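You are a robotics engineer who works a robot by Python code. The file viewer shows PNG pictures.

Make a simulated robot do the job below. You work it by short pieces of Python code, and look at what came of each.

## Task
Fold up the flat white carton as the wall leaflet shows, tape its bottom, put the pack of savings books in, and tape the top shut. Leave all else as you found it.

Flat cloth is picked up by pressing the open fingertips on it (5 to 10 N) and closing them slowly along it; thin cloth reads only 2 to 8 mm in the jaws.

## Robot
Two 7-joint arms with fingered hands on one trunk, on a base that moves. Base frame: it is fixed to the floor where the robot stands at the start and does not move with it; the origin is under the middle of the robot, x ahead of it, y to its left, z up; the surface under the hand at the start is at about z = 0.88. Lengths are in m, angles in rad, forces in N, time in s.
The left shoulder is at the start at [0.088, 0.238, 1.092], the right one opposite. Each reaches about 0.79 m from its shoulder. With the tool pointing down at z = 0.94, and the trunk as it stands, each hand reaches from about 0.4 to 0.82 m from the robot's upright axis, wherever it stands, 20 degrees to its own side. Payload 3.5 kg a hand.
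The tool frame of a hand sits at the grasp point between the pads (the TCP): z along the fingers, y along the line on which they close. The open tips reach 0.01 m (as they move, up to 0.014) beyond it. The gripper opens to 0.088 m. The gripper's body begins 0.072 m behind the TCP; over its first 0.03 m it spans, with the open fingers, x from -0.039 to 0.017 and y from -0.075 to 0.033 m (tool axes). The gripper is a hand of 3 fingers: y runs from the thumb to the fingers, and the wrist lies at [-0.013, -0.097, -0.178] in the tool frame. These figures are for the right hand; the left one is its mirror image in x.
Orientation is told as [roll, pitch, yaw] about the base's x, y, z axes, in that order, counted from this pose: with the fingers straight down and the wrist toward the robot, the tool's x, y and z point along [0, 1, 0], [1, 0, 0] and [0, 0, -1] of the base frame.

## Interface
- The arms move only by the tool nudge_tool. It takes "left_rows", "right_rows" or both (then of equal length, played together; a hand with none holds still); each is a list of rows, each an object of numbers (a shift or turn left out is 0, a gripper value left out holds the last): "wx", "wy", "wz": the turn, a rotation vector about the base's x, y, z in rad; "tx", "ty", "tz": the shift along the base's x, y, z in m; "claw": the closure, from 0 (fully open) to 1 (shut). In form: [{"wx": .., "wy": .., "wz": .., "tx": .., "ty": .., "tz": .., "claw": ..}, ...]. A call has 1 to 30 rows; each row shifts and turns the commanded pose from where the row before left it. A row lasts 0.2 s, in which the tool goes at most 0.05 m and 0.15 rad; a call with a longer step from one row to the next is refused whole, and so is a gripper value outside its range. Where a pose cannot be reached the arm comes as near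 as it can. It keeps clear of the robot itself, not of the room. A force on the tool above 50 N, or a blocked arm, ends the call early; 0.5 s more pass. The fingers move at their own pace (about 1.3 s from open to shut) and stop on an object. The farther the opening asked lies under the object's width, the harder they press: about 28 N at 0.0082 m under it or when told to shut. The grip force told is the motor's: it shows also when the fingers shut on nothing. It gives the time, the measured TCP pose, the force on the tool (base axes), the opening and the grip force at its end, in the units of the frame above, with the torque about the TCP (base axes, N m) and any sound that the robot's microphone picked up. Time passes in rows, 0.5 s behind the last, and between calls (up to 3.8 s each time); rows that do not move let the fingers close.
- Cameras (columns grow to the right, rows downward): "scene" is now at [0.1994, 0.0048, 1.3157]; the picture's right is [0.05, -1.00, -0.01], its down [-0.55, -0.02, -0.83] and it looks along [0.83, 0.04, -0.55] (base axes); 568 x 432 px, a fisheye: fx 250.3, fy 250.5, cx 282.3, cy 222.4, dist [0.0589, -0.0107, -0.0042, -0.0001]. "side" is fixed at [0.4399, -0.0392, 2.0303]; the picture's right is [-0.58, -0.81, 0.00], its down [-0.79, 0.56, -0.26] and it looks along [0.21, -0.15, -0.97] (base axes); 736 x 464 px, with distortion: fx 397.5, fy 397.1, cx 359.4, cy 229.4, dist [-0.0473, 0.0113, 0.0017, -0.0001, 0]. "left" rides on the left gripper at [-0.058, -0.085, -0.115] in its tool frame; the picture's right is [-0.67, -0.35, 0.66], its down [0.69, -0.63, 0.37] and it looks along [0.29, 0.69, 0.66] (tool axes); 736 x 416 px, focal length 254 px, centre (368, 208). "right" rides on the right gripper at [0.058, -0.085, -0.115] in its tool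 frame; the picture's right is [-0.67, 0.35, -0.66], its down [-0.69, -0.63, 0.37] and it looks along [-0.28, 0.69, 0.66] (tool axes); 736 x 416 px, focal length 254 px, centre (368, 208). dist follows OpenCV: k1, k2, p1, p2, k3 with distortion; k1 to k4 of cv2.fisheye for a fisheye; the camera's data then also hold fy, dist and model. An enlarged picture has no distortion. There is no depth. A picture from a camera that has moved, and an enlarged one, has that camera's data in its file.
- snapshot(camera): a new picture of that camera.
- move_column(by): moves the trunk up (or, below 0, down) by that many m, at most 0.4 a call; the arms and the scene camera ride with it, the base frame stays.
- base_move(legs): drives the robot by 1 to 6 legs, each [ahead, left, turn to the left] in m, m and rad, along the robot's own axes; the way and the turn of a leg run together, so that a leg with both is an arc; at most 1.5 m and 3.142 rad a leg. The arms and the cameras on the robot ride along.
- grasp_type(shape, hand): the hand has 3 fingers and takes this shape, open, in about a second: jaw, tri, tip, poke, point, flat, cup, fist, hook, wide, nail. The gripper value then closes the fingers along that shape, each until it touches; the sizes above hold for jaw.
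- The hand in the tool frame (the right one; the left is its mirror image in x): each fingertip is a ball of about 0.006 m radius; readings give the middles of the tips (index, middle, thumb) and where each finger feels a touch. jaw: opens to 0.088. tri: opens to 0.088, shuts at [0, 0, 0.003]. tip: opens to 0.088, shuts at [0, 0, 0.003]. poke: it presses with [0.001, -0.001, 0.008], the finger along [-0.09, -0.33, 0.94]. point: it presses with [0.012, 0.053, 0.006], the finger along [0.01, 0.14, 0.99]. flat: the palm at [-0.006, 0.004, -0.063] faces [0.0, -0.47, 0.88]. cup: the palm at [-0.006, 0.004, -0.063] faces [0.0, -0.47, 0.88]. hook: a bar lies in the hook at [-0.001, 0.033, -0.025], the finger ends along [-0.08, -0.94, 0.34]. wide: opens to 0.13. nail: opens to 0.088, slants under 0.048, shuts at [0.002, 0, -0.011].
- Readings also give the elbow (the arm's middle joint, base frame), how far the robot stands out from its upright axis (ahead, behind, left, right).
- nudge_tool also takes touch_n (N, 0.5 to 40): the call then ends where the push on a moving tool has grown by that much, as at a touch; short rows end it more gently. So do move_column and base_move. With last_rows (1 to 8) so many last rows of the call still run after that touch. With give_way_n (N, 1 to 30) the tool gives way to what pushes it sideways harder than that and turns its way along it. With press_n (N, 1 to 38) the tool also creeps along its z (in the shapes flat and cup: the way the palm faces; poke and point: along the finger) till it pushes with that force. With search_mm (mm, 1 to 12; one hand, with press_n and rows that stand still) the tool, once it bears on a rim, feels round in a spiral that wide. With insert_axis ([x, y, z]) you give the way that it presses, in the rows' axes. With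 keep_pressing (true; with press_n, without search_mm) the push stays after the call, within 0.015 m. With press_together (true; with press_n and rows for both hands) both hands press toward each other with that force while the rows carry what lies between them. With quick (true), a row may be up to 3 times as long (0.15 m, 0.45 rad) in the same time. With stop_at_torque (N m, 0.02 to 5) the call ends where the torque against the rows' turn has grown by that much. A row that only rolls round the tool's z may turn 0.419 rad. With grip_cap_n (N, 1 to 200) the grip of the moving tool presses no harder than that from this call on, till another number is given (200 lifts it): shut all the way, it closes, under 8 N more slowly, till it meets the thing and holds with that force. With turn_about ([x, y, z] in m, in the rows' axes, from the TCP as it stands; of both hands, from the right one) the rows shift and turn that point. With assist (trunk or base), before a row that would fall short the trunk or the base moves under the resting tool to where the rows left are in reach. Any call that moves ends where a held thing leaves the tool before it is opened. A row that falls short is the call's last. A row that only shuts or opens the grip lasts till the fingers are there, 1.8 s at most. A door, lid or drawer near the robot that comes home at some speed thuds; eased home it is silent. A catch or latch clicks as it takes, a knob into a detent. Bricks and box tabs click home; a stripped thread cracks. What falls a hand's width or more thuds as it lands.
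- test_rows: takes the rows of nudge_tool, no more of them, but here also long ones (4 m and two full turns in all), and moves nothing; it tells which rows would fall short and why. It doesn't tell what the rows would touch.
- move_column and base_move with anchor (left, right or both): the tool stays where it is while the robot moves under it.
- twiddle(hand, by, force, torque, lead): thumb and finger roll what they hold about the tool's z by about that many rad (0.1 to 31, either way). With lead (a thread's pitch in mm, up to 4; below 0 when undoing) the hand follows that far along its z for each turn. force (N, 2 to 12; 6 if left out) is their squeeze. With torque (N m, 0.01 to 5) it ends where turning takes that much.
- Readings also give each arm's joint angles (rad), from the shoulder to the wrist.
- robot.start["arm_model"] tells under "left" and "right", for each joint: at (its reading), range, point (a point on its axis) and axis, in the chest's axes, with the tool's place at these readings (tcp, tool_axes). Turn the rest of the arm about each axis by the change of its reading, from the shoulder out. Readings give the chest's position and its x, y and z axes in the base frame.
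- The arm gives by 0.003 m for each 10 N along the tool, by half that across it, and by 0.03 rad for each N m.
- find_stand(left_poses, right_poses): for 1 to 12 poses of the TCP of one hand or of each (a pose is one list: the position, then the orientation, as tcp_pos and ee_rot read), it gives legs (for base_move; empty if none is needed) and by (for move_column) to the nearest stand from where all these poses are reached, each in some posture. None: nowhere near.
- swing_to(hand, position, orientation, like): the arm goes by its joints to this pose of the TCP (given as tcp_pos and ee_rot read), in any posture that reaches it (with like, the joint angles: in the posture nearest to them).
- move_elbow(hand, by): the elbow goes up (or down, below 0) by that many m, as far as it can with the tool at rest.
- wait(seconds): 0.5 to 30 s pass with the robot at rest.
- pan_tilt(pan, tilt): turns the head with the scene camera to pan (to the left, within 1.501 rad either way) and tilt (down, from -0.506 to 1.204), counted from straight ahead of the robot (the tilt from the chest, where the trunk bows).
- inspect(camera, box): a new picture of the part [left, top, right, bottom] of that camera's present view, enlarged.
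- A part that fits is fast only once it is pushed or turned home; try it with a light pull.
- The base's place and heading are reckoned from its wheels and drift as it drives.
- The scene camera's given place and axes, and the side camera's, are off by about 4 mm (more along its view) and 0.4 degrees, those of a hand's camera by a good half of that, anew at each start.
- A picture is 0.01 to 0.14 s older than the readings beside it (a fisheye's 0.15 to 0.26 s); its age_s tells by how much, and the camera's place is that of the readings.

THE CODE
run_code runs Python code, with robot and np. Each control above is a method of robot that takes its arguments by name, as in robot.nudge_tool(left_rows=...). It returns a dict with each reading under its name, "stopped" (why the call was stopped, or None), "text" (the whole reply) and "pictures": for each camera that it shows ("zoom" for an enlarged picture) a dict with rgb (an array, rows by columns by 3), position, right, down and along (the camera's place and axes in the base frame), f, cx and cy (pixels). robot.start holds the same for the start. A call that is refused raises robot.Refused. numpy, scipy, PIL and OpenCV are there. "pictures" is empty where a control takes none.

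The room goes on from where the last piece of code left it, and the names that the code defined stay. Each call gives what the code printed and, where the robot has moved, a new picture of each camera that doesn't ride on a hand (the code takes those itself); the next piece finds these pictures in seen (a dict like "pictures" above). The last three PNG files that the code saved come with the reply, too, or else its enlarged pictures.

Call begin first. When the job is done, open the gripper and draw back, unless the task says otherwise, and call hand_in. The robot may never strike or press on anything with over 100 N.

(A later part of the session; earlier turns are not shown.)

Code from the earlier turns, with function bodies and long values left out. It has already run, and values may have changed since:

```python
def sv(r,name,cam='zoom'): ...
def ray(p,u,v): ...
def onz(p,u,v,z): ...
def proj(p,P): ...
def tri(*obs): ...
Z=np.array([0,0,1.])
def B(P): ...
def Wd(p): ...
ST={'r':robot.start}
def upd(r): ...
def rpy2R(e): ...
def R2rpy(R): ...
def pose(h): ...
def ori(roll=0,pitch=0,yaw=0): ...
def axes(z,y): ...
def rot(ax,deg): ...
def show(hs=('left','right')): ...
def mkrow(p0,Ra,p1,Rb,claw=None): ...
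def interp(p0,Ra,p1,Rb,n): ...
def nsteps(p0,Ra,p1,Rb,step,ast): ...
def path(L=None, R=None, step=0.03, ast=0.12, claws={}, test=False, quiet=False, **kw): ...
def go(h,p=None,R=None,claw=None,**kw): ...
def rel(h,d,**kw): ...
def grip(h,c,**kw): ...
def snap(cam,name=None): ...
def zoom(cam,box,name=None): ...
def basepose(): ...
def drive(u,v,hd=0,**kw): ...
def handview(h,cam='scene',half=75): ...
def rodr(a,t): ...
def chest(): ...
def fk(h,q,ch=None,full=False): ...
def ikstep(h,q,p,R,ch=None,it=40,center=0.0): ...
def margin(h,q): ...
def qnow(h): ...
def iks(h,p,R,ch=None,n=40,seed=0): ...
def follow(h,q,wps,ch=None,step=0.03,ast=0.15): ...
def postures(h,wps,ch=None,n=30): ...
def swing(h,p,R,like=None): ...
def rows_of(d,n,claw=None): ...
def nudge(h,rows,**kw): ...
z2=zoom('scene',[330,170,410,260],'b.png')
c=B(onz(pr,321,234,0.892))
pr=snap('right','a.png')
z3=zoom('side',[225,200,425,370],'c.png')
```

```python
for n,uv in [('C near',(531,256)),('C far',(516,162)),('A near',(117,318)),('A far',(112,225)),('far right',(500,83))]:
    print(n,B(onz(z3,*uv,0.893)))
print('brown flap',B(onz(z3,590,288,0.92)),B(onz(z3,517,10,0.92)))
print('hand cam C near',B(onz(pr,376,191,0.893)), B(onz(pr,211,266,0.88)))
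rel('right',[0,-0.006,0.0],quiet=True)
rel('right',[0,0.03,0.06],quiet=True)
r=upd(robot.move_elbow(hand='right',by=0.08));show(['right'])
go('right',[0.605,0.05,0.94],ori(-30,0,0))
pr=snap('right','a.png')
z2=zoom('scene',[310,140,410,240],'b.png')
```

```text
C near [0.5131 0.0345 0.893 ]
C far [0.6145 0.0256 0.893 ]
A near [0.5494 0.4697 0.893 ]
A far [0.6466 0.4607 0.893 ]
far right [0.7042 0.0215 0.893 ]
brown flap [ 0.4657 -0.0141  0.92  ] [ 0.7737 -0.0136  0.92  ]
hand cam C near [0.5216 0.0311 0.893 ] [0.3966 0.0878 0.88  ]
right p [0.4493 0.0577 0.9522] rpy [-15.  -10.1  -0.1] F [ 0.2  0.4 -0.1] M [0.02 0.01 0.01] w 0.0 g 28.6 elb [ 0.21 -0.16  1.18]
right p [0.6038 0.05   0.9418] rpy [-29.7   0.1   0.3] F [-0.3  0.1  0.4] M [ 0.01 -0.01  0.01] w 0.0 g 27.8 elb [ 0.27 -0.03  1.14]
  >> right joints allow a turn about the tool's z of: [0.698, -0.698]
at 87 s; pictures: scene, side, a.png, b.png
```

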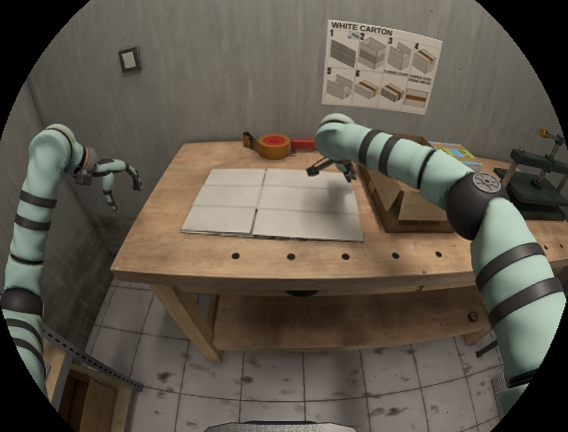

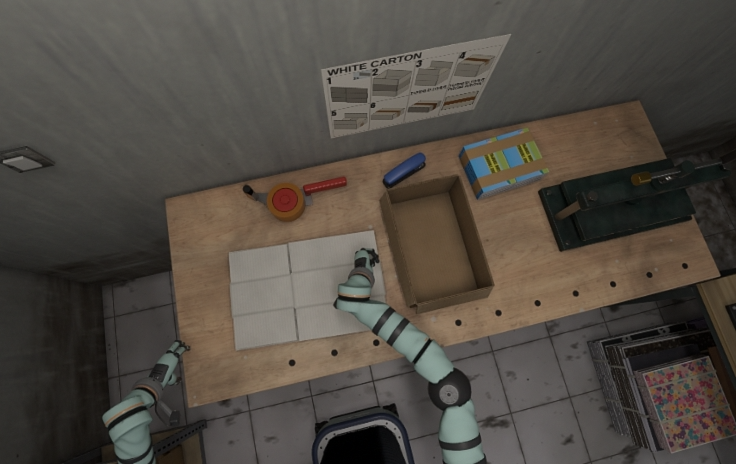

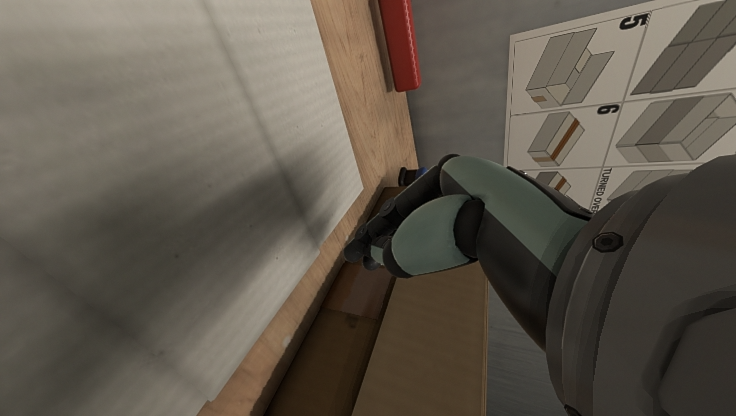

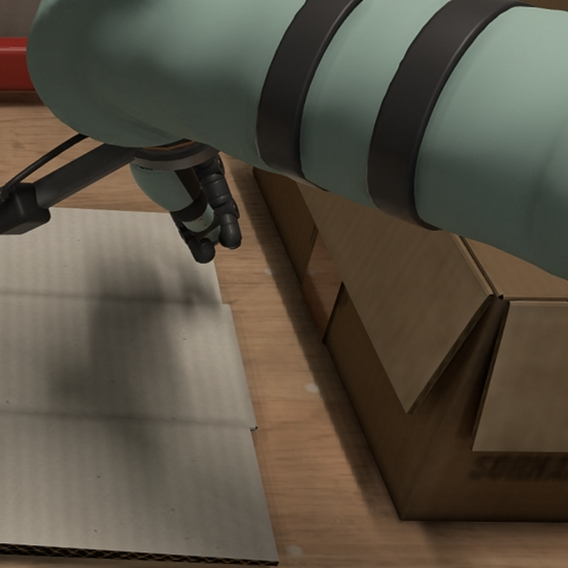

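```python
print(B(onz(pr,319,247,0.893)),B(onz(pr,211,400,0.893)))
path(R=[([0.595,0.020,0.93],ori(-20,0,0)),([0.595,0.006,0.905],None),([0.595,0.006,0.8935],None)],step=0.006,touch_n=3)
rel('right',[0,0.07,0],step=0.005,touch_n=6)
z3=zoom('side',[215,200,415,370],'c.png')
pr=snap('right','a.png')
```

```text
[0.6229 0.0301 0.893 ] [0.5189 0.0339 0.893 ]
right p [0.5941 0.0038 0.892 ] rpy [-20.1  -0.1  -0.2] F [ 0.  -0.5 -0.6] M [0.03 0.07 0.03] w 0.0 g 27.9 elb [ 0.25 -0.1   1.12]
  >> right joints allow a turn about the tool's z of: [0.873, -0.873]
right p [0.5932 0.0749 0.8928] rpy [-20.1  -0.1  -0.2] F [ 0.4 -0.  -0.5] M [ 0.04  0.01 -0.01] w 0.0 g 27.7 elb [ 0.26 -0.04  1.11]
  >> right joints allow a turn about the tool's z of: [0.698, -0.873]
at 94 s; pictures: scene, side, c.png, a.png
```

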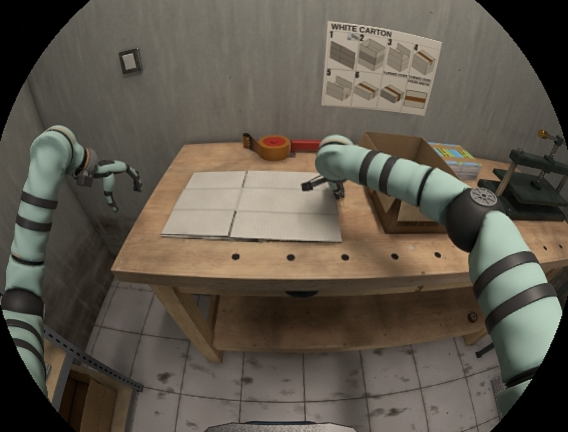

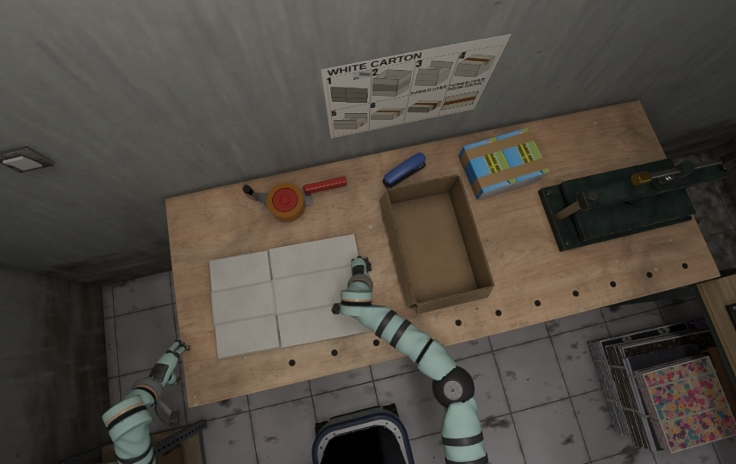

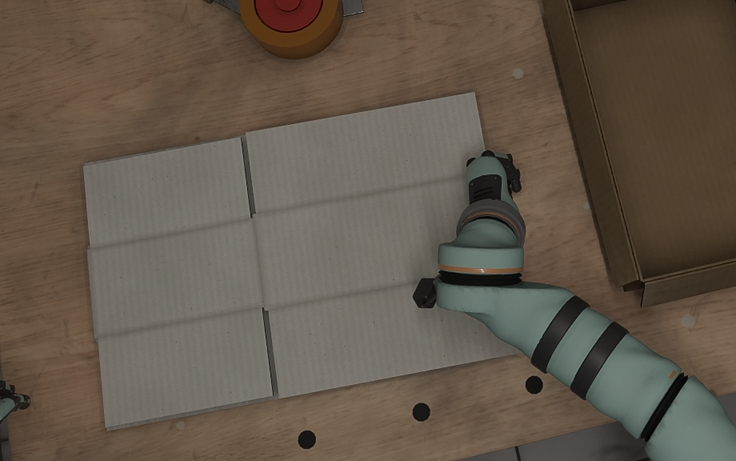

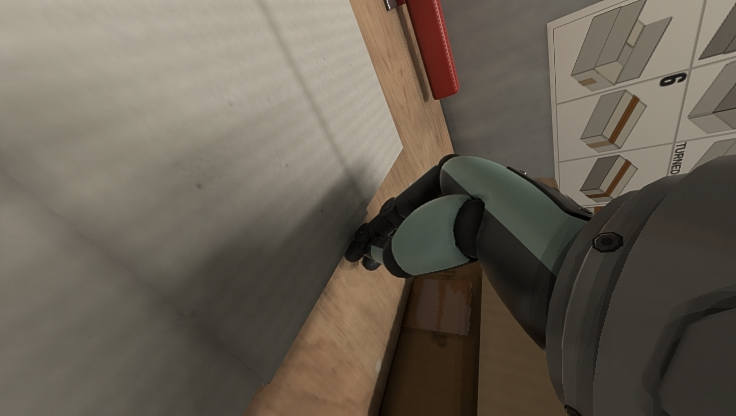

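```python
def frame(a,b):
    a=np.array(a,float);a/=np.linalg.norm(a);b=np.array(b,float);b=b-a*(a@b);b/=np.linalg.norm(b);return np.stack([a,b,np.cross(a,b)],1)
def align(ta,tb,wa,wb): return frame(wa,wb)@frame(ta,tb).T
def shape(h,s):
    r=upd(robot.grasp_type(shape=s,hand=h));print(h,s,r[h+'_fingertips'],r['stopped']);return np.array(r[h+'_fingertips'])
def tips(h):
    p,R=pose(h);return p+np.array(ST['r'][h+'_fingertips'])@R.T
print('C',B(onz(pr,366,208,0.893)),B(onz(pr,268,385,0.893)))
path(R=[(pose('right')[0]+[0,-0.012,0],None),([0.575,0.062,0.92],ori(10,0,-7))],step=0.01,quiet=True)
grip('right',0.3)
ft=shape('left','flat')
z2=zoom('scene',[150,150,270,260],'b.png')
for n,uv in [('A near',(94,339)),('A far',(89,248))]: print(n,B(onz(z3,*uv,0.887)))
ca=np.radians(-3.5);cu=np.array([np.cos(ca),np.sin(ca),0]);cv=np.array([-np.sin(ca),np.cos(ca),0])
RL=align(ft[1]-ft[0],[0,0.84,0.54],cu,-cv*np.cos(np.radians(38))-Z*np.sin(np.radians(38)))
print(np.degrees(R2rpy(RL)), (RL@ft.T).T)
mid=(ft[0]+ft[1])/2
pL=np.array([0.59,0.56,0.92])-RL@mid
go('left',pL,RL,test=True)
```

```text
C [0.6258 0.0843 0.893 ] [0.5216 0.0842 0.893 ]
right p [0.5769 0.0612 0.9199] rpy [ 9.6  0.2 -6.6] F [-0.8 -0.1 -0.8] M [0.01 0.   0.02] w 0.0615 g 0.1 elb [ 0.24 -0.14  1.12]
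  >> left_mean force: [0.1, -0.05, -0.3] | right_mean force: [-0.2, 0.05, 0.09] | right joints allow a turn about the tool's z of: [1.222, -1.222]
left flat [[-0.009, 0.0778, -0.0162], [0.009, 0.0857, -0.0135], [-0.039, 0.0437, -0.0374]] None
A near [0.5406 0.5258 0.887 ]
A far [0.6355 0.5182 0.887 ]
[  9.3808   1.9577 -70.023 ] [[ 0.0159 -0.0775  0.0119]
 [ 0.0357 -0.0787  0.0119]
 [-0.0266 -0.0573  0.029 ]]
left hand would fall short: row 7, 8 (row 7: the arm is stretched; short by 0.004 m and 0.017 rad; the last pose is in reach with the trunk moved by -0.1 m; with assist the robot looks for a place from which the rows are in reach)
left fingertips at the last pose, as now bent (base frame): [[0.749, 0.296, 0.921], [0.767, 0.286, 0.921], [0.718, 0.33, 0.938]]
at 98 s; pictures: scene, side, b.png
```

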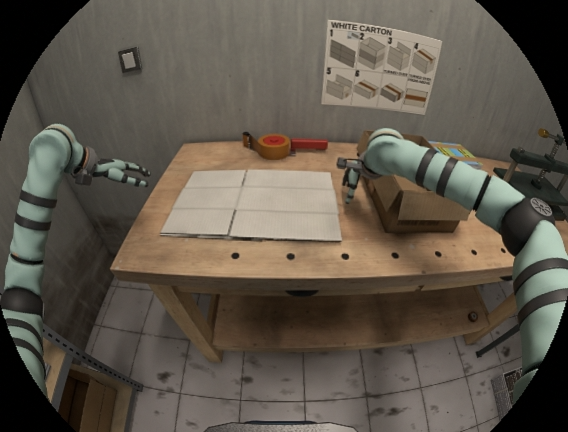

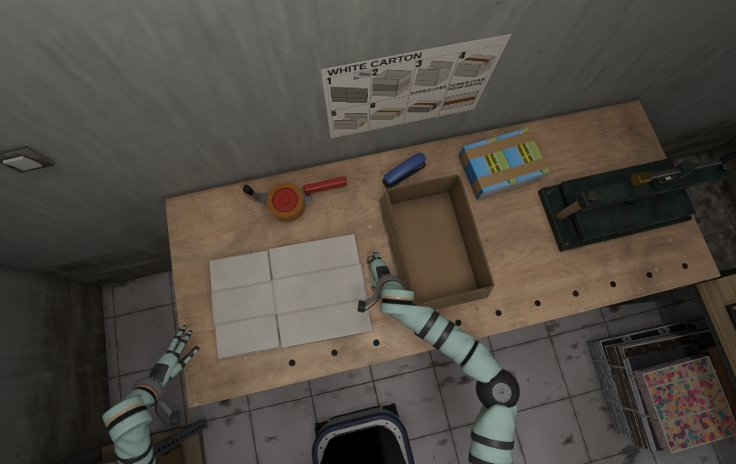

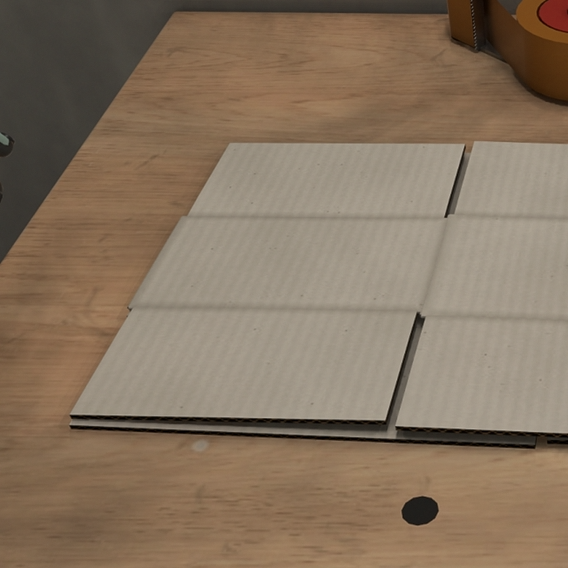

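```python
rel('right',[-0.03,0,0.05],quiet=True)
drive(-0.06,0.27,0.019)
z1=zoom('scene',[165,150,295,290],'a.png');z2=zoom('scene',[280,150,410,290],'b.png')
show()
```

```text
base [-0.0577  0.2743  0.019 ] None
left p [0.524  0.632  0.9998] rpy [ -0.   -0.3 -19.8] F [ 0.5  0.5 -0.3] M [-0.04  0.    0.01] w 0.0001 g 0.0 elb [0.21 0.73 1.  ]
right p [0.6247 0.1137 0.9708] rpy [ 9.6  0.1 -6.6] F [-0.2 -0.7  0.3] M [-0.01 -0.03 -0.02] w 0.0614 g 0.1 elb [ 0.3  -0.11  1.15]
at 102 s; pictures: scene, side, a.png, b.png
```

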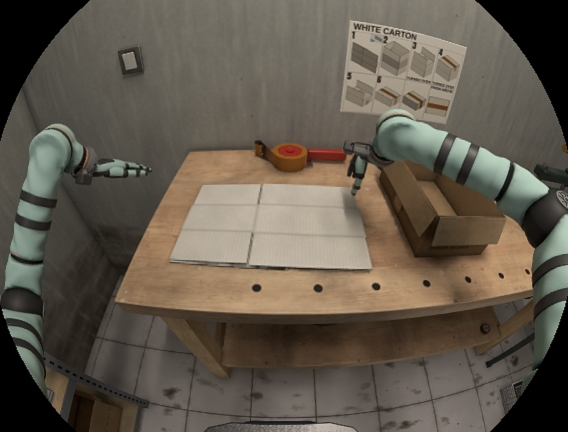

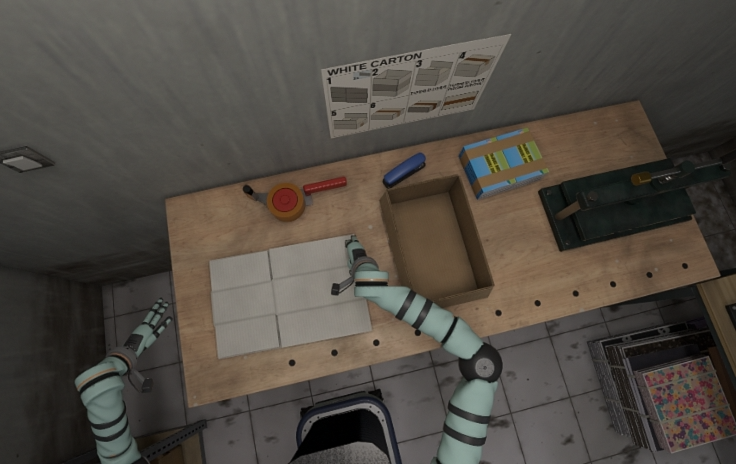

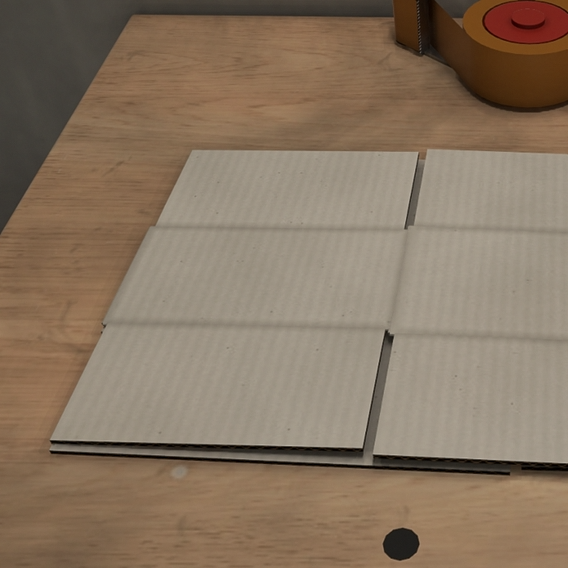

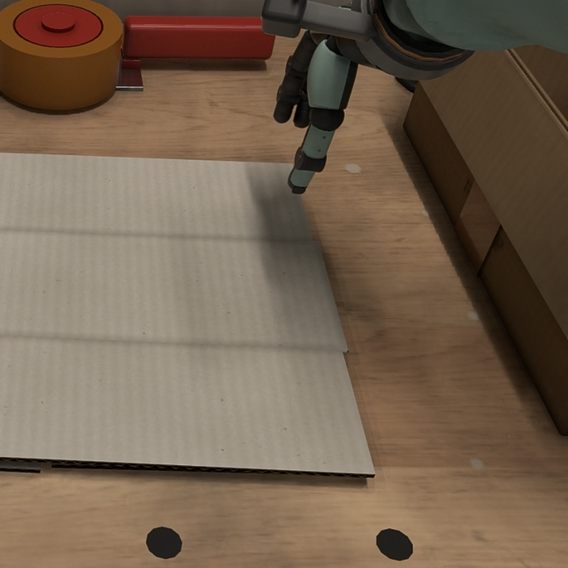

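```python
An,Af=B(onz(z1,103,325,0.887)),B(onz(z1,151,226,0.887));Cn,Cf=B(onz(z2,349,351,0.894)),B(onz(z2,317,241,0.894))
print(An,Af,Cn,Cf,B(onz(z1,400,543,0.88)))
Am=(An+Af)/2;Cm=(Cn+Cf)/2;cv=Am-Cm;cv[2]=0;print(np.linalg.norm(cv));cv/=np.linalg.norm(cv);cu=np.cross(cv,Z);ca=np.degrees(np.arctan2(cu[1],cu[0]));print(ca)
RL=align(ft[1]-ft[0],[0,0.84,0.54],cu,-cv*np.cos(np.radians(38))-Z*np.sin(np.radians(38)))
tl=Am+cv*0.018;tl[2]=0.905
pL=tl-RL@mid
RR=ori(10,0,ca-4)
pR=Cm-cv*0.024;pR[2]=0.91
path(L=[(pL+[0,0.01,0.04],RL),(pL,RL)],R=[(pR+[0,0,0.05],RR),(pR,RR)],step=0.02)
r=rel('left',[0,0,-0.03],step=0.002,touch_n=2);print(tips('left'))
r=rel('right',[0,0,-0.03],step=0.002,touch_n=2);print(tips('right'))
pl=snap('left','a.png');pr=snap('right','b.png')
```

```text
[0.5412 0.533  0.887 ] [0.6387 0.5311 0.887 ] [0.5202 0.0916 0.894 ] [0.6233 0.0894 0.894 ] [0.3947 0.3337 0.88  ]
0.44197679268944207
-2.362084226577402
left p [0.5644 0.6276 0.8918] rpy [  9.6   1.9 -68.7] F [ 0.6 -0.3  0.8] M [-0.01  0.01 -0.01] w 0.0001 g 0.1 elb [0.25 0.68 0.97]
right p [0.5715 0.0651 0.9086] rpy [10.3 -0.1 -6.2] F [0.3 0.1 0. ] M [ 0.03 -0.01  0.01] w 0.0614 g 0.1 elb [ 0.26 -0.17  1.13]
  >> left joints allow a turn about the tool's z of: [0.873, -3.665] | right joints allow a turn about the tool's z of: [1.745, -2.094]
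STOPPED stopped in row 14 (left hand): the force on the tool changed by as much as was asked; the commanded pose now lies on the row's line, as far along as the tool got
left p [0.5633 0.6287 0.8683] rpy [  9.5   1.8 -68.9] F [ 0.  -1.6  0. ] M [-0.05 -0.05  0.02] w 0.0001 g 0.0 elb [0.24 0.68 0.96]
  >> left_touch: [-, [0.0073, 0.0887, -0.0113], -] | left joints allow a turn about the tool's z of: [0.873, -3.665] | stopped in row 14 (left hand): the force on the tool changed by as much as was asked; the commanded pose now lies on the row's line, as far along as the tool got
[[0.5803 0.5481 0.8848]
 [0.6022 0.5476 0.8836]
 [0.5434 0.5691 0.9006]]
STOPPED stopped in row 11 (right hand): the force on the tool changed by as much as was asked; the commanded pose now lies on the row's line, as far along as the tool got
right p [0.5702 0.0666 0.8918] rpy [10.3 -0.1 -6.2] F [-0.  -0.2  0.3] M [ 0.01 -0.03  0.01] w 0.0621 g 0.1 elb [ 0.26 -0.16  1.12]
  >> left_touch: [-, [0.0075, 0.0892, -0.0115], -] | right joints allow a turn about the tool's z of: [1.745, -2.094] | stopped in row 11 (right hand): the force on the tool changed by as much as was asked; the commanded pose now lies on the row's line, as far along as the tool got
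[[0.6073 0.0681 0.8889]
 [0.6061 0.0543 0.8881]
 [0.5326 0.0715 0.8896]]
at 111 s; pictures: scene, side, a.png, b.png
```

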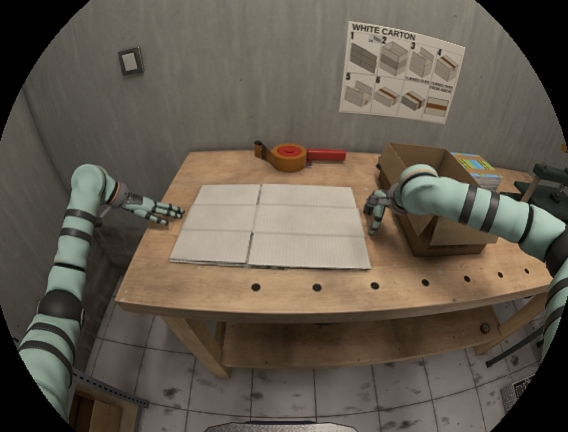

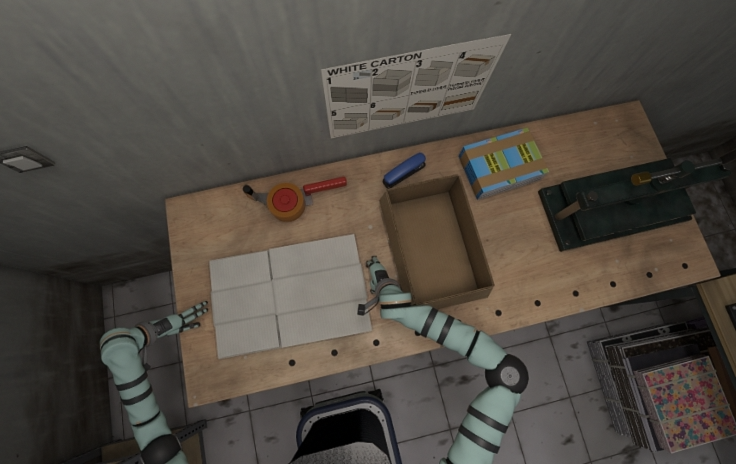

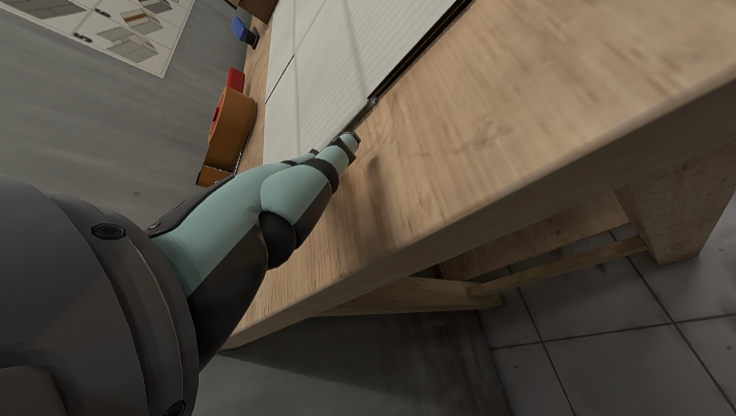

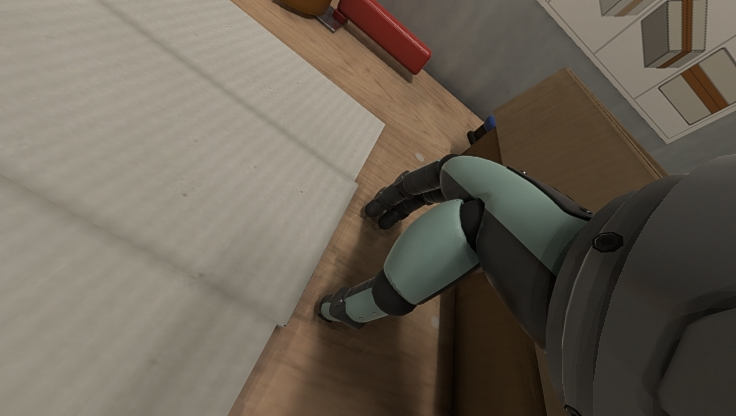

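```python
rel('right',[0,0,0.0015],quiet=True)
r=rel('right',cv*0.045,step=0.002,touch_n=4);show(['left']);print(tips('right'))
z1=zoom('scene',[150,170,410,290],'a.png')
```

```text
STOPPED stopped in row 17 (right hand): the force on the tool changed by as much as was asked; the commanded pose now lies on the row's line, as far along as the tool got
right p [0.5717 0.0941 0.8941] rpy [10.3 -0.1 -6.2] F [-0.4 -2.5 -0.5] M [-0.02  0.06  0.01] w 0.0638 g 0.1 elb [ 0.27 -0.15  1.12]
  >> left_touch: [[-0.0142, 0.0865, -0.0194], [0.0074, 0.0917, -0.0133], -] | right_touch: [[0.0097, 0.0356, 0.0041], -, [0.0053, -0.0382, 0.0041]] | right joints allow a turn about the tool's z of: [1.745, -2.094] | stopped in row 17 (right hand): the force on the tool changed by as much as was asked; the commanded pose now lies on the row's line, as far along as the tool got
left p [0.5643 0.6271 0.8706] rpy [  9.6   1.4 -68.7] F [0.8 2.6 1.5] M [-0.1  -0.12  0.11] w 0.0805 g 0.1 elb [0.24 0.68 0.96]
  >> left_touch: [[-0.0142, 0.0865, -0.0194], [0.0074, 0.0917, -0.0133], -] | right_touch: [[0.0097, 0.0356, 0.0041], -, [0.0053, -0.0382, 0.0041]] | right joints allow a turn about the tool's z of: [1.745, -2.094] | stopped in row 17 (right hand): the force on the tool changed by as much as was asked; the commanded pose now lies on the row's line, as far along as the tool got
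[[0.6079 0.0951 0.8924]
 [0.6075 0.0818 0.8904]
 [0.5342 0.0999 0.8916]]
at 115 s; pictures: scene, side, a.png
```

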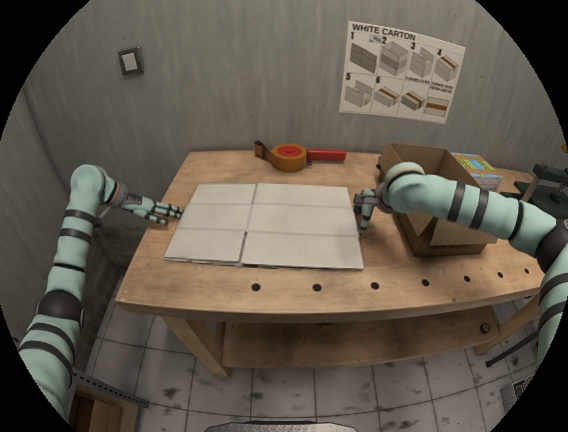

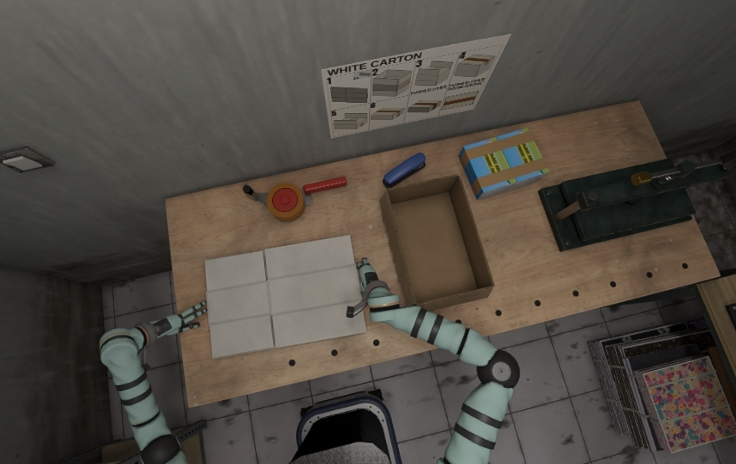

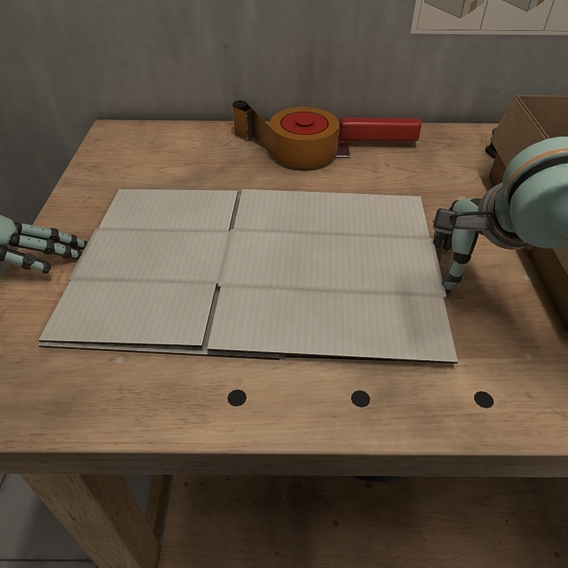

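```python
r=nudge('right',rows_of([0,0,-0.002],1))
r=nudge('right',rows_of(cv*0.012,6),touch_n=6);show(['left'])
r=nudge('right',rows_of(cv*0.003+Z*0.02,8));show(['left'])
z1=zoom('scene',[150,170,410,290],'a.png')
```

```text
right p [0.5702 0.0941 0.8913] rpy [10.3 -0.1 -6.2] F [-0.  -2.1  0.7] M [ 0.01 -0.02  0.02] w 0.057 g 1.7 elb [ 0.27 -0.15  1.11]
  >> left_touch: [[-0.0143, 0.0868, -0.0194], [0.007, 0.0926, -0.0138], -] | right_touch: [[0.0084, 0.0332, 0.0038], -, [0.0053, -0.0341, 0.0041]] | right joints allow a turn about the tool's z of: [1.745, -2.094]
right p [0.5715 0.0979 0.892 ] rpy [10.1 -0.1 -6.4] F [ 0.7 -3.7  0.6] M [ 0.01  0.   -0.02] w 0.0599 g 0.2 elb [ 0.28 -0.15  1.11]
  >> left_touch: [[-0.0134, 0.0861, -0.0197], [0.006, 0.0926, -0.0139], -] | right_touch: [[0.0083, 0.0349, 0.0037], [-0.0129, 0.0358, 0.0098], [0.0022, -0.0349, 0.0026]] | right joints allow a turn about the tool's z of: [1.745, -2.094] | stopped in row 5 (right hand): the force on the tool changed by as much as was asked; the commanded pose now lies on the row's line, as far along as the tool got
left p [0.5646 0.6303 0.8691] rpy [  9.6   1.1 -68. ] F [-0.7  4.8  0.1] M [-0.14 -0.05  0.13] w 0.0805 g 0.0 elb [0.24 0.68 0.96]
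  >> left_touch: [[-0.0134, 0.0861, -0.0197], [0.006, 0.0926, -0.0139], -] | right_touch: [[0.0083, 0.0349, 0.0037], [-0.0129, 0.0358, 0.0098], [0.0022, -0.0349, 0.0026]] | right joints allow a turn about the tool's z of: [1.745, -2.094] | stopped in row 5 (right hand): the force on the tool changed by as much as was asked; the commanded pose now lies on the row's line, as far along as the tool got
right p [0.572  0.1004 0.9101] rpy [10.   0.  -6.5] F [-0.8 -5.9 -0.5] M [-0.02  0.01 -0.06] w 0.0605 g 0.2 elb [ 0.28 -0.15  1.12]
  >> left_touch: [[-0.0129, 0.0861, -0.02], [0.0056, 0.0948, -0.0154], -] | right_touch: [[0.0074, 0.0353, 0.0054], -, [0.0028, -0.0359, 0.0038]] | right joints allow a turn about the tool's z of: [1.745, -2.094]
left p [0.5639 0.631  0.868 ] rpy [  9.5   1.4 -68.1] F [-0.   5.5  0. ] M [-0.04  0.03  0.18] w 0.0001 g 0.1 elb [0.24 0.68 0.96]
  >> left_touch: [[-0.0129, 0.0861, -0.02], [0.0056, 0.0948, -0.0154], -] | right_touch: [[0.0074, 0.0353, 0.0054], -, [0.0028, -0.0359, 0.0038]] | right joints allow a turn about the tool's z of: [1.745, -2.094]
at 120 s; pictures: scene, side, a.png
```

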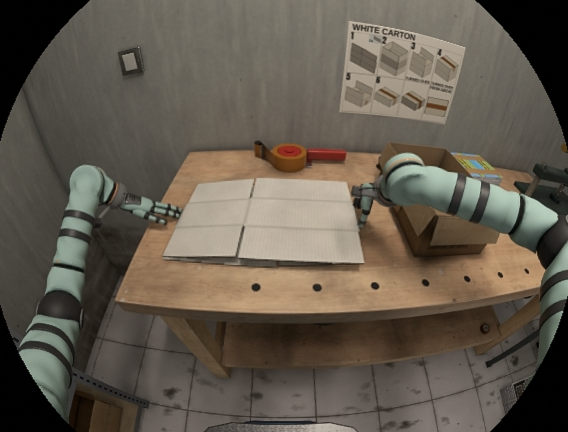

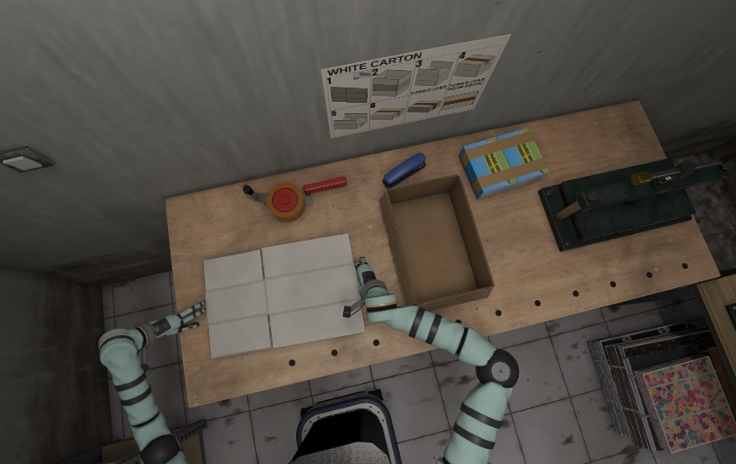

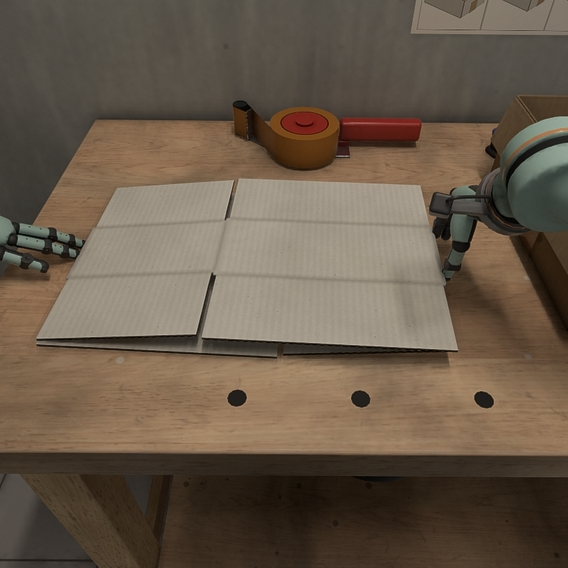

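```python
r=nudge('right',rows_of(cv*0.005+Z*0.015,6)+rows_of(cv*0.011+Z*0.022,6));show(['left'])
z1=zoom('scene',[150,150,410,290],'a.png')
pr=snap('right','b.png')
```

```text
right p [0.5727 0.1129 0.9509] rpy [ 9.9  0.  -6.5] F [ -0.3 -12.2   2.1] M [-0.06 -0.02 -0.21] w 0.0607 g 1.1 elb [ 0.28 -0.14  1.14]
  >> left_touch: [[-0.0129, 0.0852, -0.02], [0.0061, 0.095, -0.0151], -] | right_touch: [[0.0038, 0.0391, 0.0067], -, [-0.0006, -0.0359, 0.0051]] | right joints allow a turn about the tool's z of: [1.571, -2.094]
left p [0.5644 0.6319 0.8695] rpy [  9.5   1.1 -67.8] F [ 0.9 10.7 -0.1] M [-0.21  0.    0.27] w 0.0806 g 0.2 elb [0.24 0.68 0.96]
  >> left_touch: [[-0.0129, 0.0852, -0.02], [0.0061, 0.095, -0.0151], -] | right_touch: [[0.0038, 0.0391, 0.0067], -, [-0.0006, -0.0359, 0.0051]] | right joints allow a turn about the tool's z of: [1.571, -2.094]
at 122 s; pictures: scene, side, a.png, b.png
```

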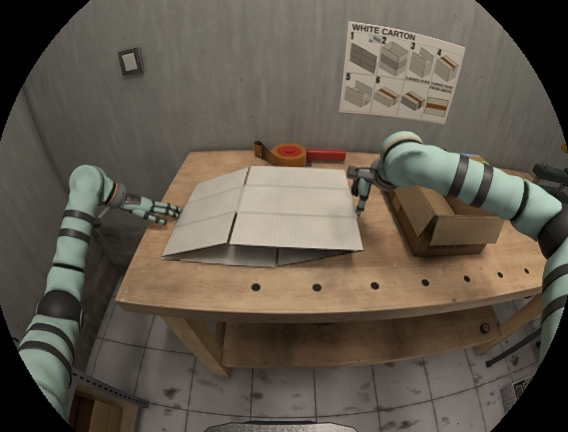

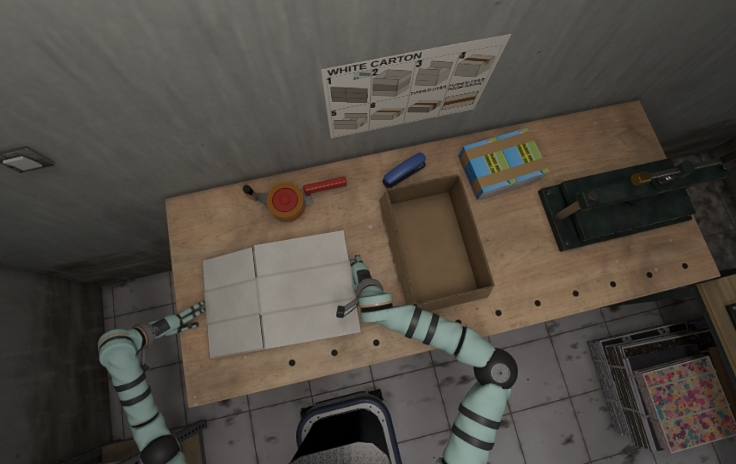

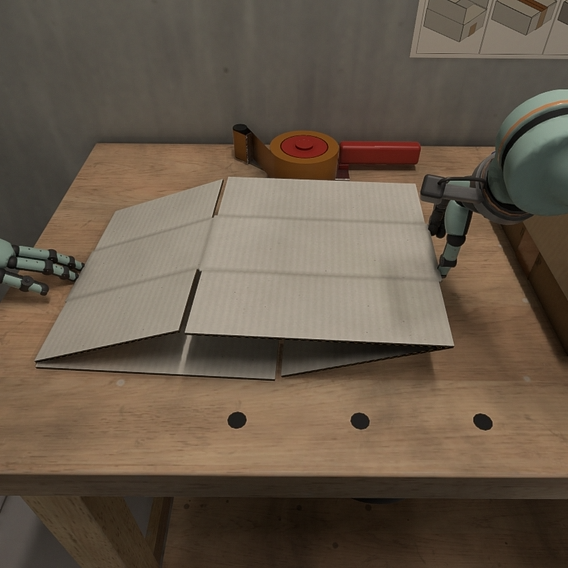

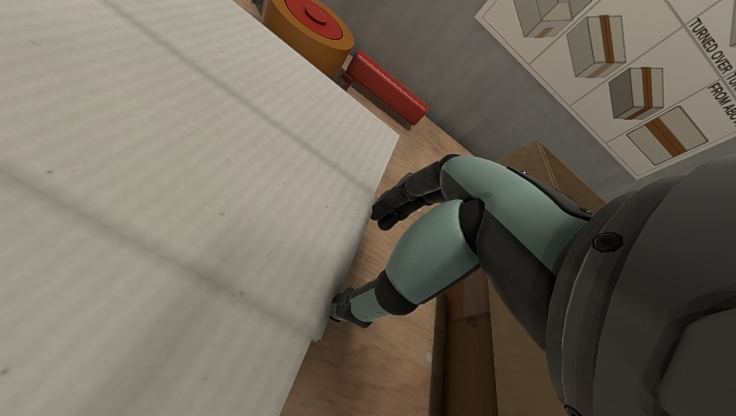

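```python
def arc_rows(t0,t1,n,r0=0.18,r1=0.18,roll=0,dz=0):
    rows=[];ts=np.radians(np.linspace(t0,t1,n+1));rs=np.linspace(r0,r1,n+1)
    P=[r*(-np.cos(t)*cv+np.sin(t)*Z) for t,r in zip(ts,rs)]
    for k in range(n): rows.append(mkrow(P[k],np.eye(3),P[k+1]+Z*dz/n,rot(cu,roll/n)))
    return rows
r=nudge('right',arc_rows(20,40,12,roll=25,dz=-0.007));show(['left'])
z1=zoom('scene',[150,130,410,290],'a.png')
pr=snap('right','b.png')
```

```text
right p [0.5744 0.1486 0.9962] rpy [35.   1.7 -5.7] F [-0.4 -2.4 -0.5] M [0.04 0.02 0.02] w 0.0608 g 0.8 elb [ 0.27 -0.16  1.13]
  >> left_touch: [[-0.014, 0.0888, -0.026], [0.005, 0.0965, -0.0245], -] | right_touch: [[0.0107, 0.0389, -0.0117], -, [0.0039, -0.0389, -0.011]] | right joints allow a turn about the tool's z of: [1.745, -2.094]
left p [0.5646 0.6302 0.8692] rpy [  9.6   1.4 -68.1] F [-0.4  1.9 -1.8] M [0.09 0.03 0.06] w 0.0 g 0.0 elb [0.24 0.68 0.95]
  >> left_touch: [[-0.014, 0.0888, -0.026], [0.005, 0.0965, -0.0245], -] | right_touch: [[0.0107, 0.0389, -0.0117], -, [0.0039, -0.0389, -0.011]] | right joints allow a turn about the tool's z of: [1.745, -2.094]
at 125 s; pictures: scene, side, a.png, b.png
```

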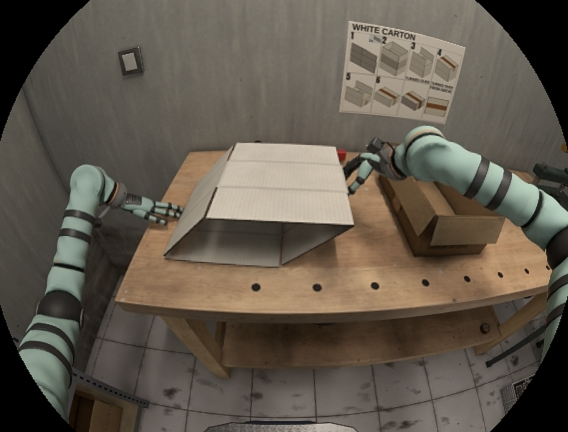

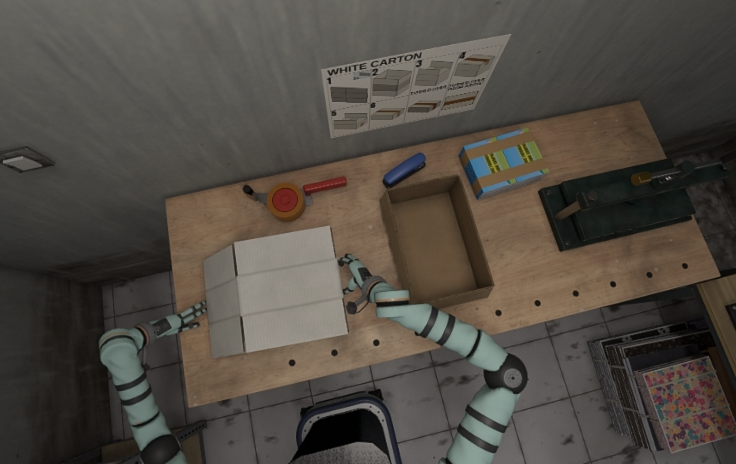

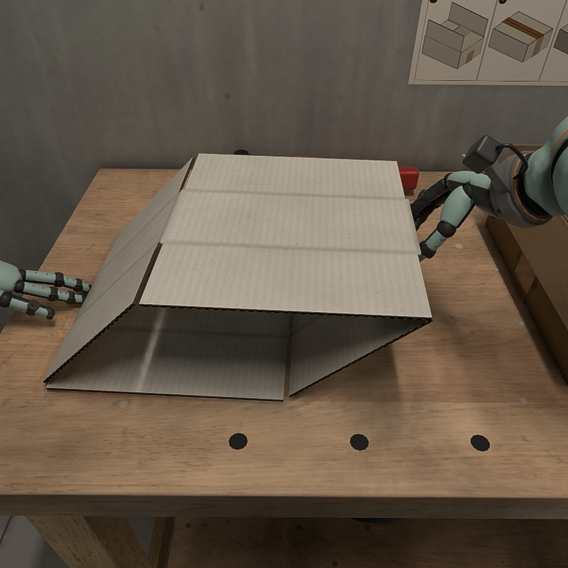

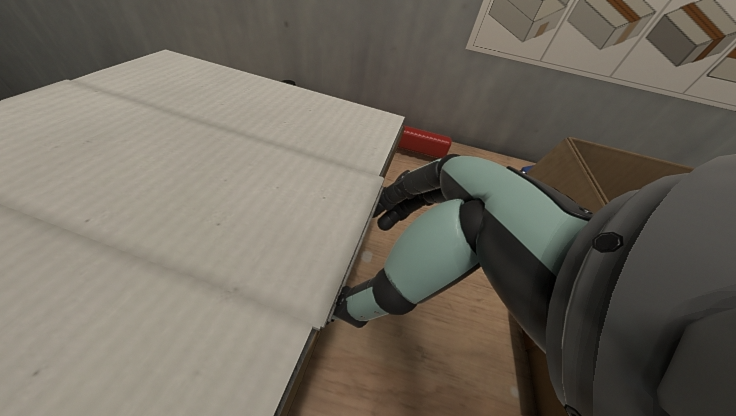

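```python
print(tips('left'),tips('right'))
z1=zoom('scene',[140,185,220,275],'a.png')
pl=snap('left','b.png')
z2=zoom('left',[290,60,430,200],'c.png')
```

```text
[[0.5825 0.5476 0.8874]
 [0.6031 0.5468 0.8881]
 [0.5454 0.5705 0.9017]] [[0.6099 0.1512 0.9951]
 [0.61   0.1399 0.9875]
 [0.538  0.1524 0.9942]]
at 125 s; pictures: a.png, b.png, c.png
```

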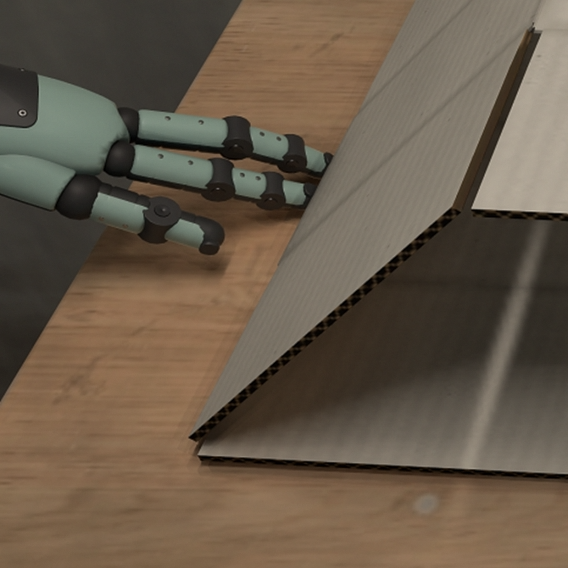

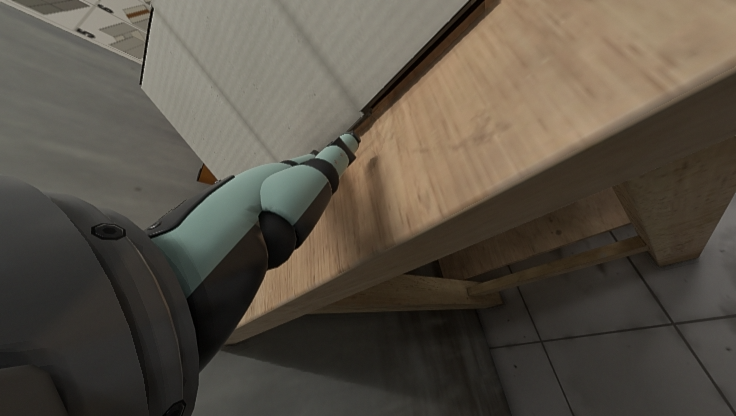

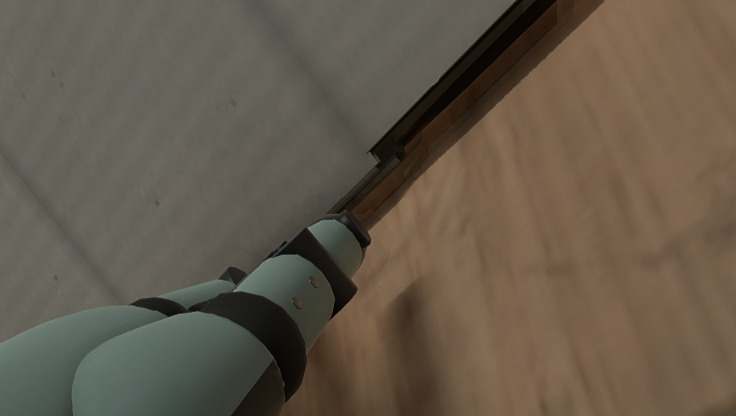

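```python
r=nudge('left',rows_of(cv*0.03,6)+rows_of(Z*0.022,3));show(['right'])
z1=zoom('scene',[150,130,410,290],'a.png')
```

```text
left p [0.5661 0.6587 0.8924] rpy [  9.6   1.3 -68.4] F [ 0.2 -0.3  0. ] M [ 0.01  0.01 -0.02] w 0.0 g 0.1 elb [0.24 0.69 0.98]
  >> right_touch: [-, -, [0.006, -0.0382, -0.0062]] | left joints allow a turn about the tool's z of: [0.698, -3.665]
right p [0.5743 0.1492 0.9963] rpy [34.9  1.7 -5.8] F [-0.2  0.2 -1.2] M [-0.04 -0.02  0.  ] w 0.0608 g 0.4 elb [ 0.27 -0.16  1.13]
  >> right_touch: [-, -, [0.006, -0.0382, -0.0062]] | left joints allow a turn about the tool's z of: [0.698, -3.665]
at 128 s; pictures: scene, side, a.png
```

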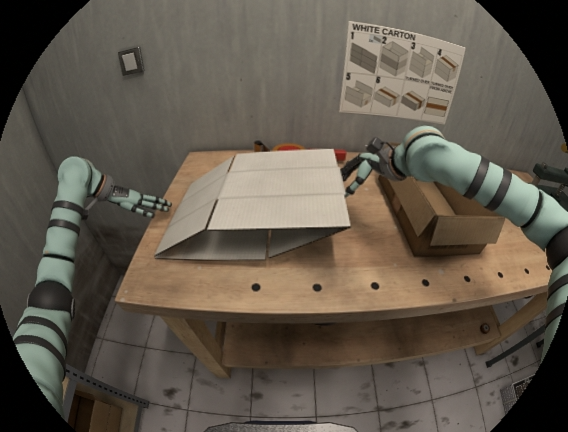

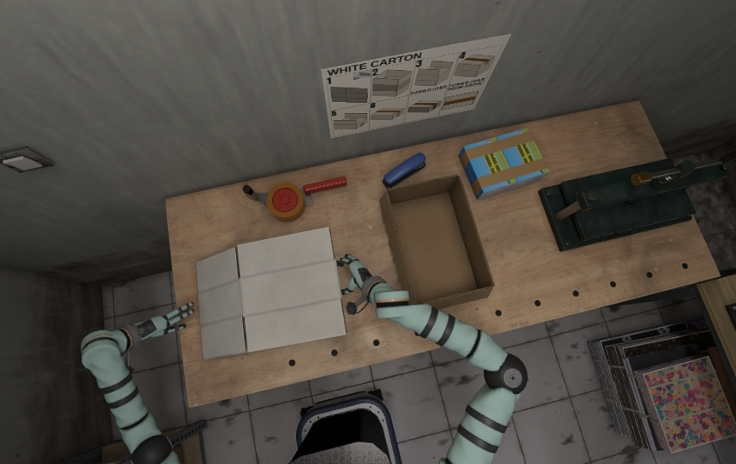

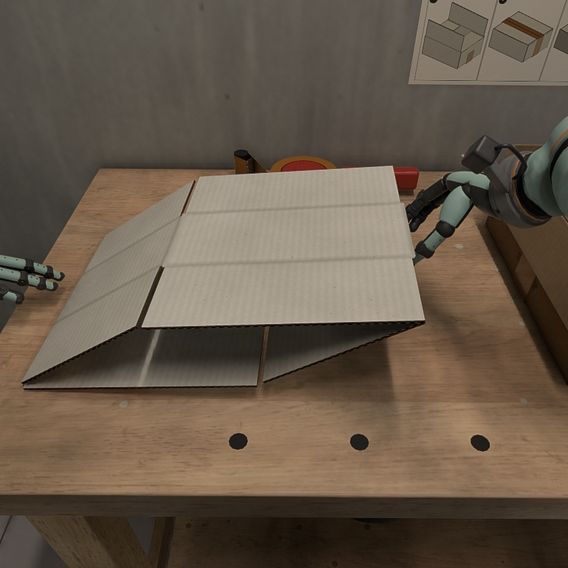

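```python
t=tips('left')[:2].mean(0);print(t)
r=nudge('left',rows_of([0,0,0.895-t[2]],3)+rows_of(-cv*0.028,8));show(['right'])
r=nudge('right',arc_rows(39,72,14,r0=0.1785,r1=0.163,roll=10));show(['left'])
z1=zoom('scene',[140,90,410,290],'a.png')
```

```text
[0.5942 0.578  0.9086]
left p [0.5637 0.6311 0.8797] rpy [  9.5   0.6 -68. ] F [0.9 4.1 4.6] M [-0.49 -0.14  0.21] w 0.0803 g 0.1 elb [0.24 0.68 0.96]
  >> left_touch: [[-0.0133, 0.0874, -0.0214], [0.0085, 0.0929, -0.0134], -] | right_touch: [[0.0103, 0.038, -0.0069], -, [0.0044, -0.0388, -0.0074]] | left joints allow a turn about the tool's z of: [0.873, -3.665]
right p [0.574  0.1479 0.9956] rpy [35.   1.7 -5.7] F [ 0.3 -2.7  0.2] M [ 0.05 -0.04 -0.01] w 0.0608 g 0.5 elb [ 0.27 -0.16  1.13]
  >> left_touch: [[-0.0133, 0.0874, -0.0214], [0.0085, 0.0929, -0.0134], -] | right_touch: [[0.0103, 0.038, -0.0069], -, [0.0044, -0.0388, -0.0074]] | left joints allow a turn about the tool's z of: [0.873, -3.665]
right p [0.5764 0.2379 1.038 ] rpy [45.2  2.1 -5.3] F [ 0.2 -1.8 -0.2] M [ 0.1  -0.    0.03] w 0.0631 g 0.1 elb [ 0.3  -0.12  1.13]
  >> left_touch: [-, [0.0062, 0.0946, -0.0141], -] | right_touch: [-, -, [0.0177, -0.0269, -0.0641]] | right joints allow a turn about the tool's z of: [1.571, -0.524]
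left p [0.5647 0.6291 0.8789] rpy [  9.5   0.6 -68.2] F [-0.6  2.9  3. ] M [-0.33 -0.14  0.08] w 0.0001 g 0.1 elb [0.24 0.68 0.96]
  >> left_touch: [-, [0.0062, 0.0946, -0.0141], -] | right_touch: [-, -, [0.0177, -0.0269, -0.0641]] | right joints allow a turn about the tool's z of: [1.571, -0.524]
at 134 s; pictures: scene, side, a.png
```

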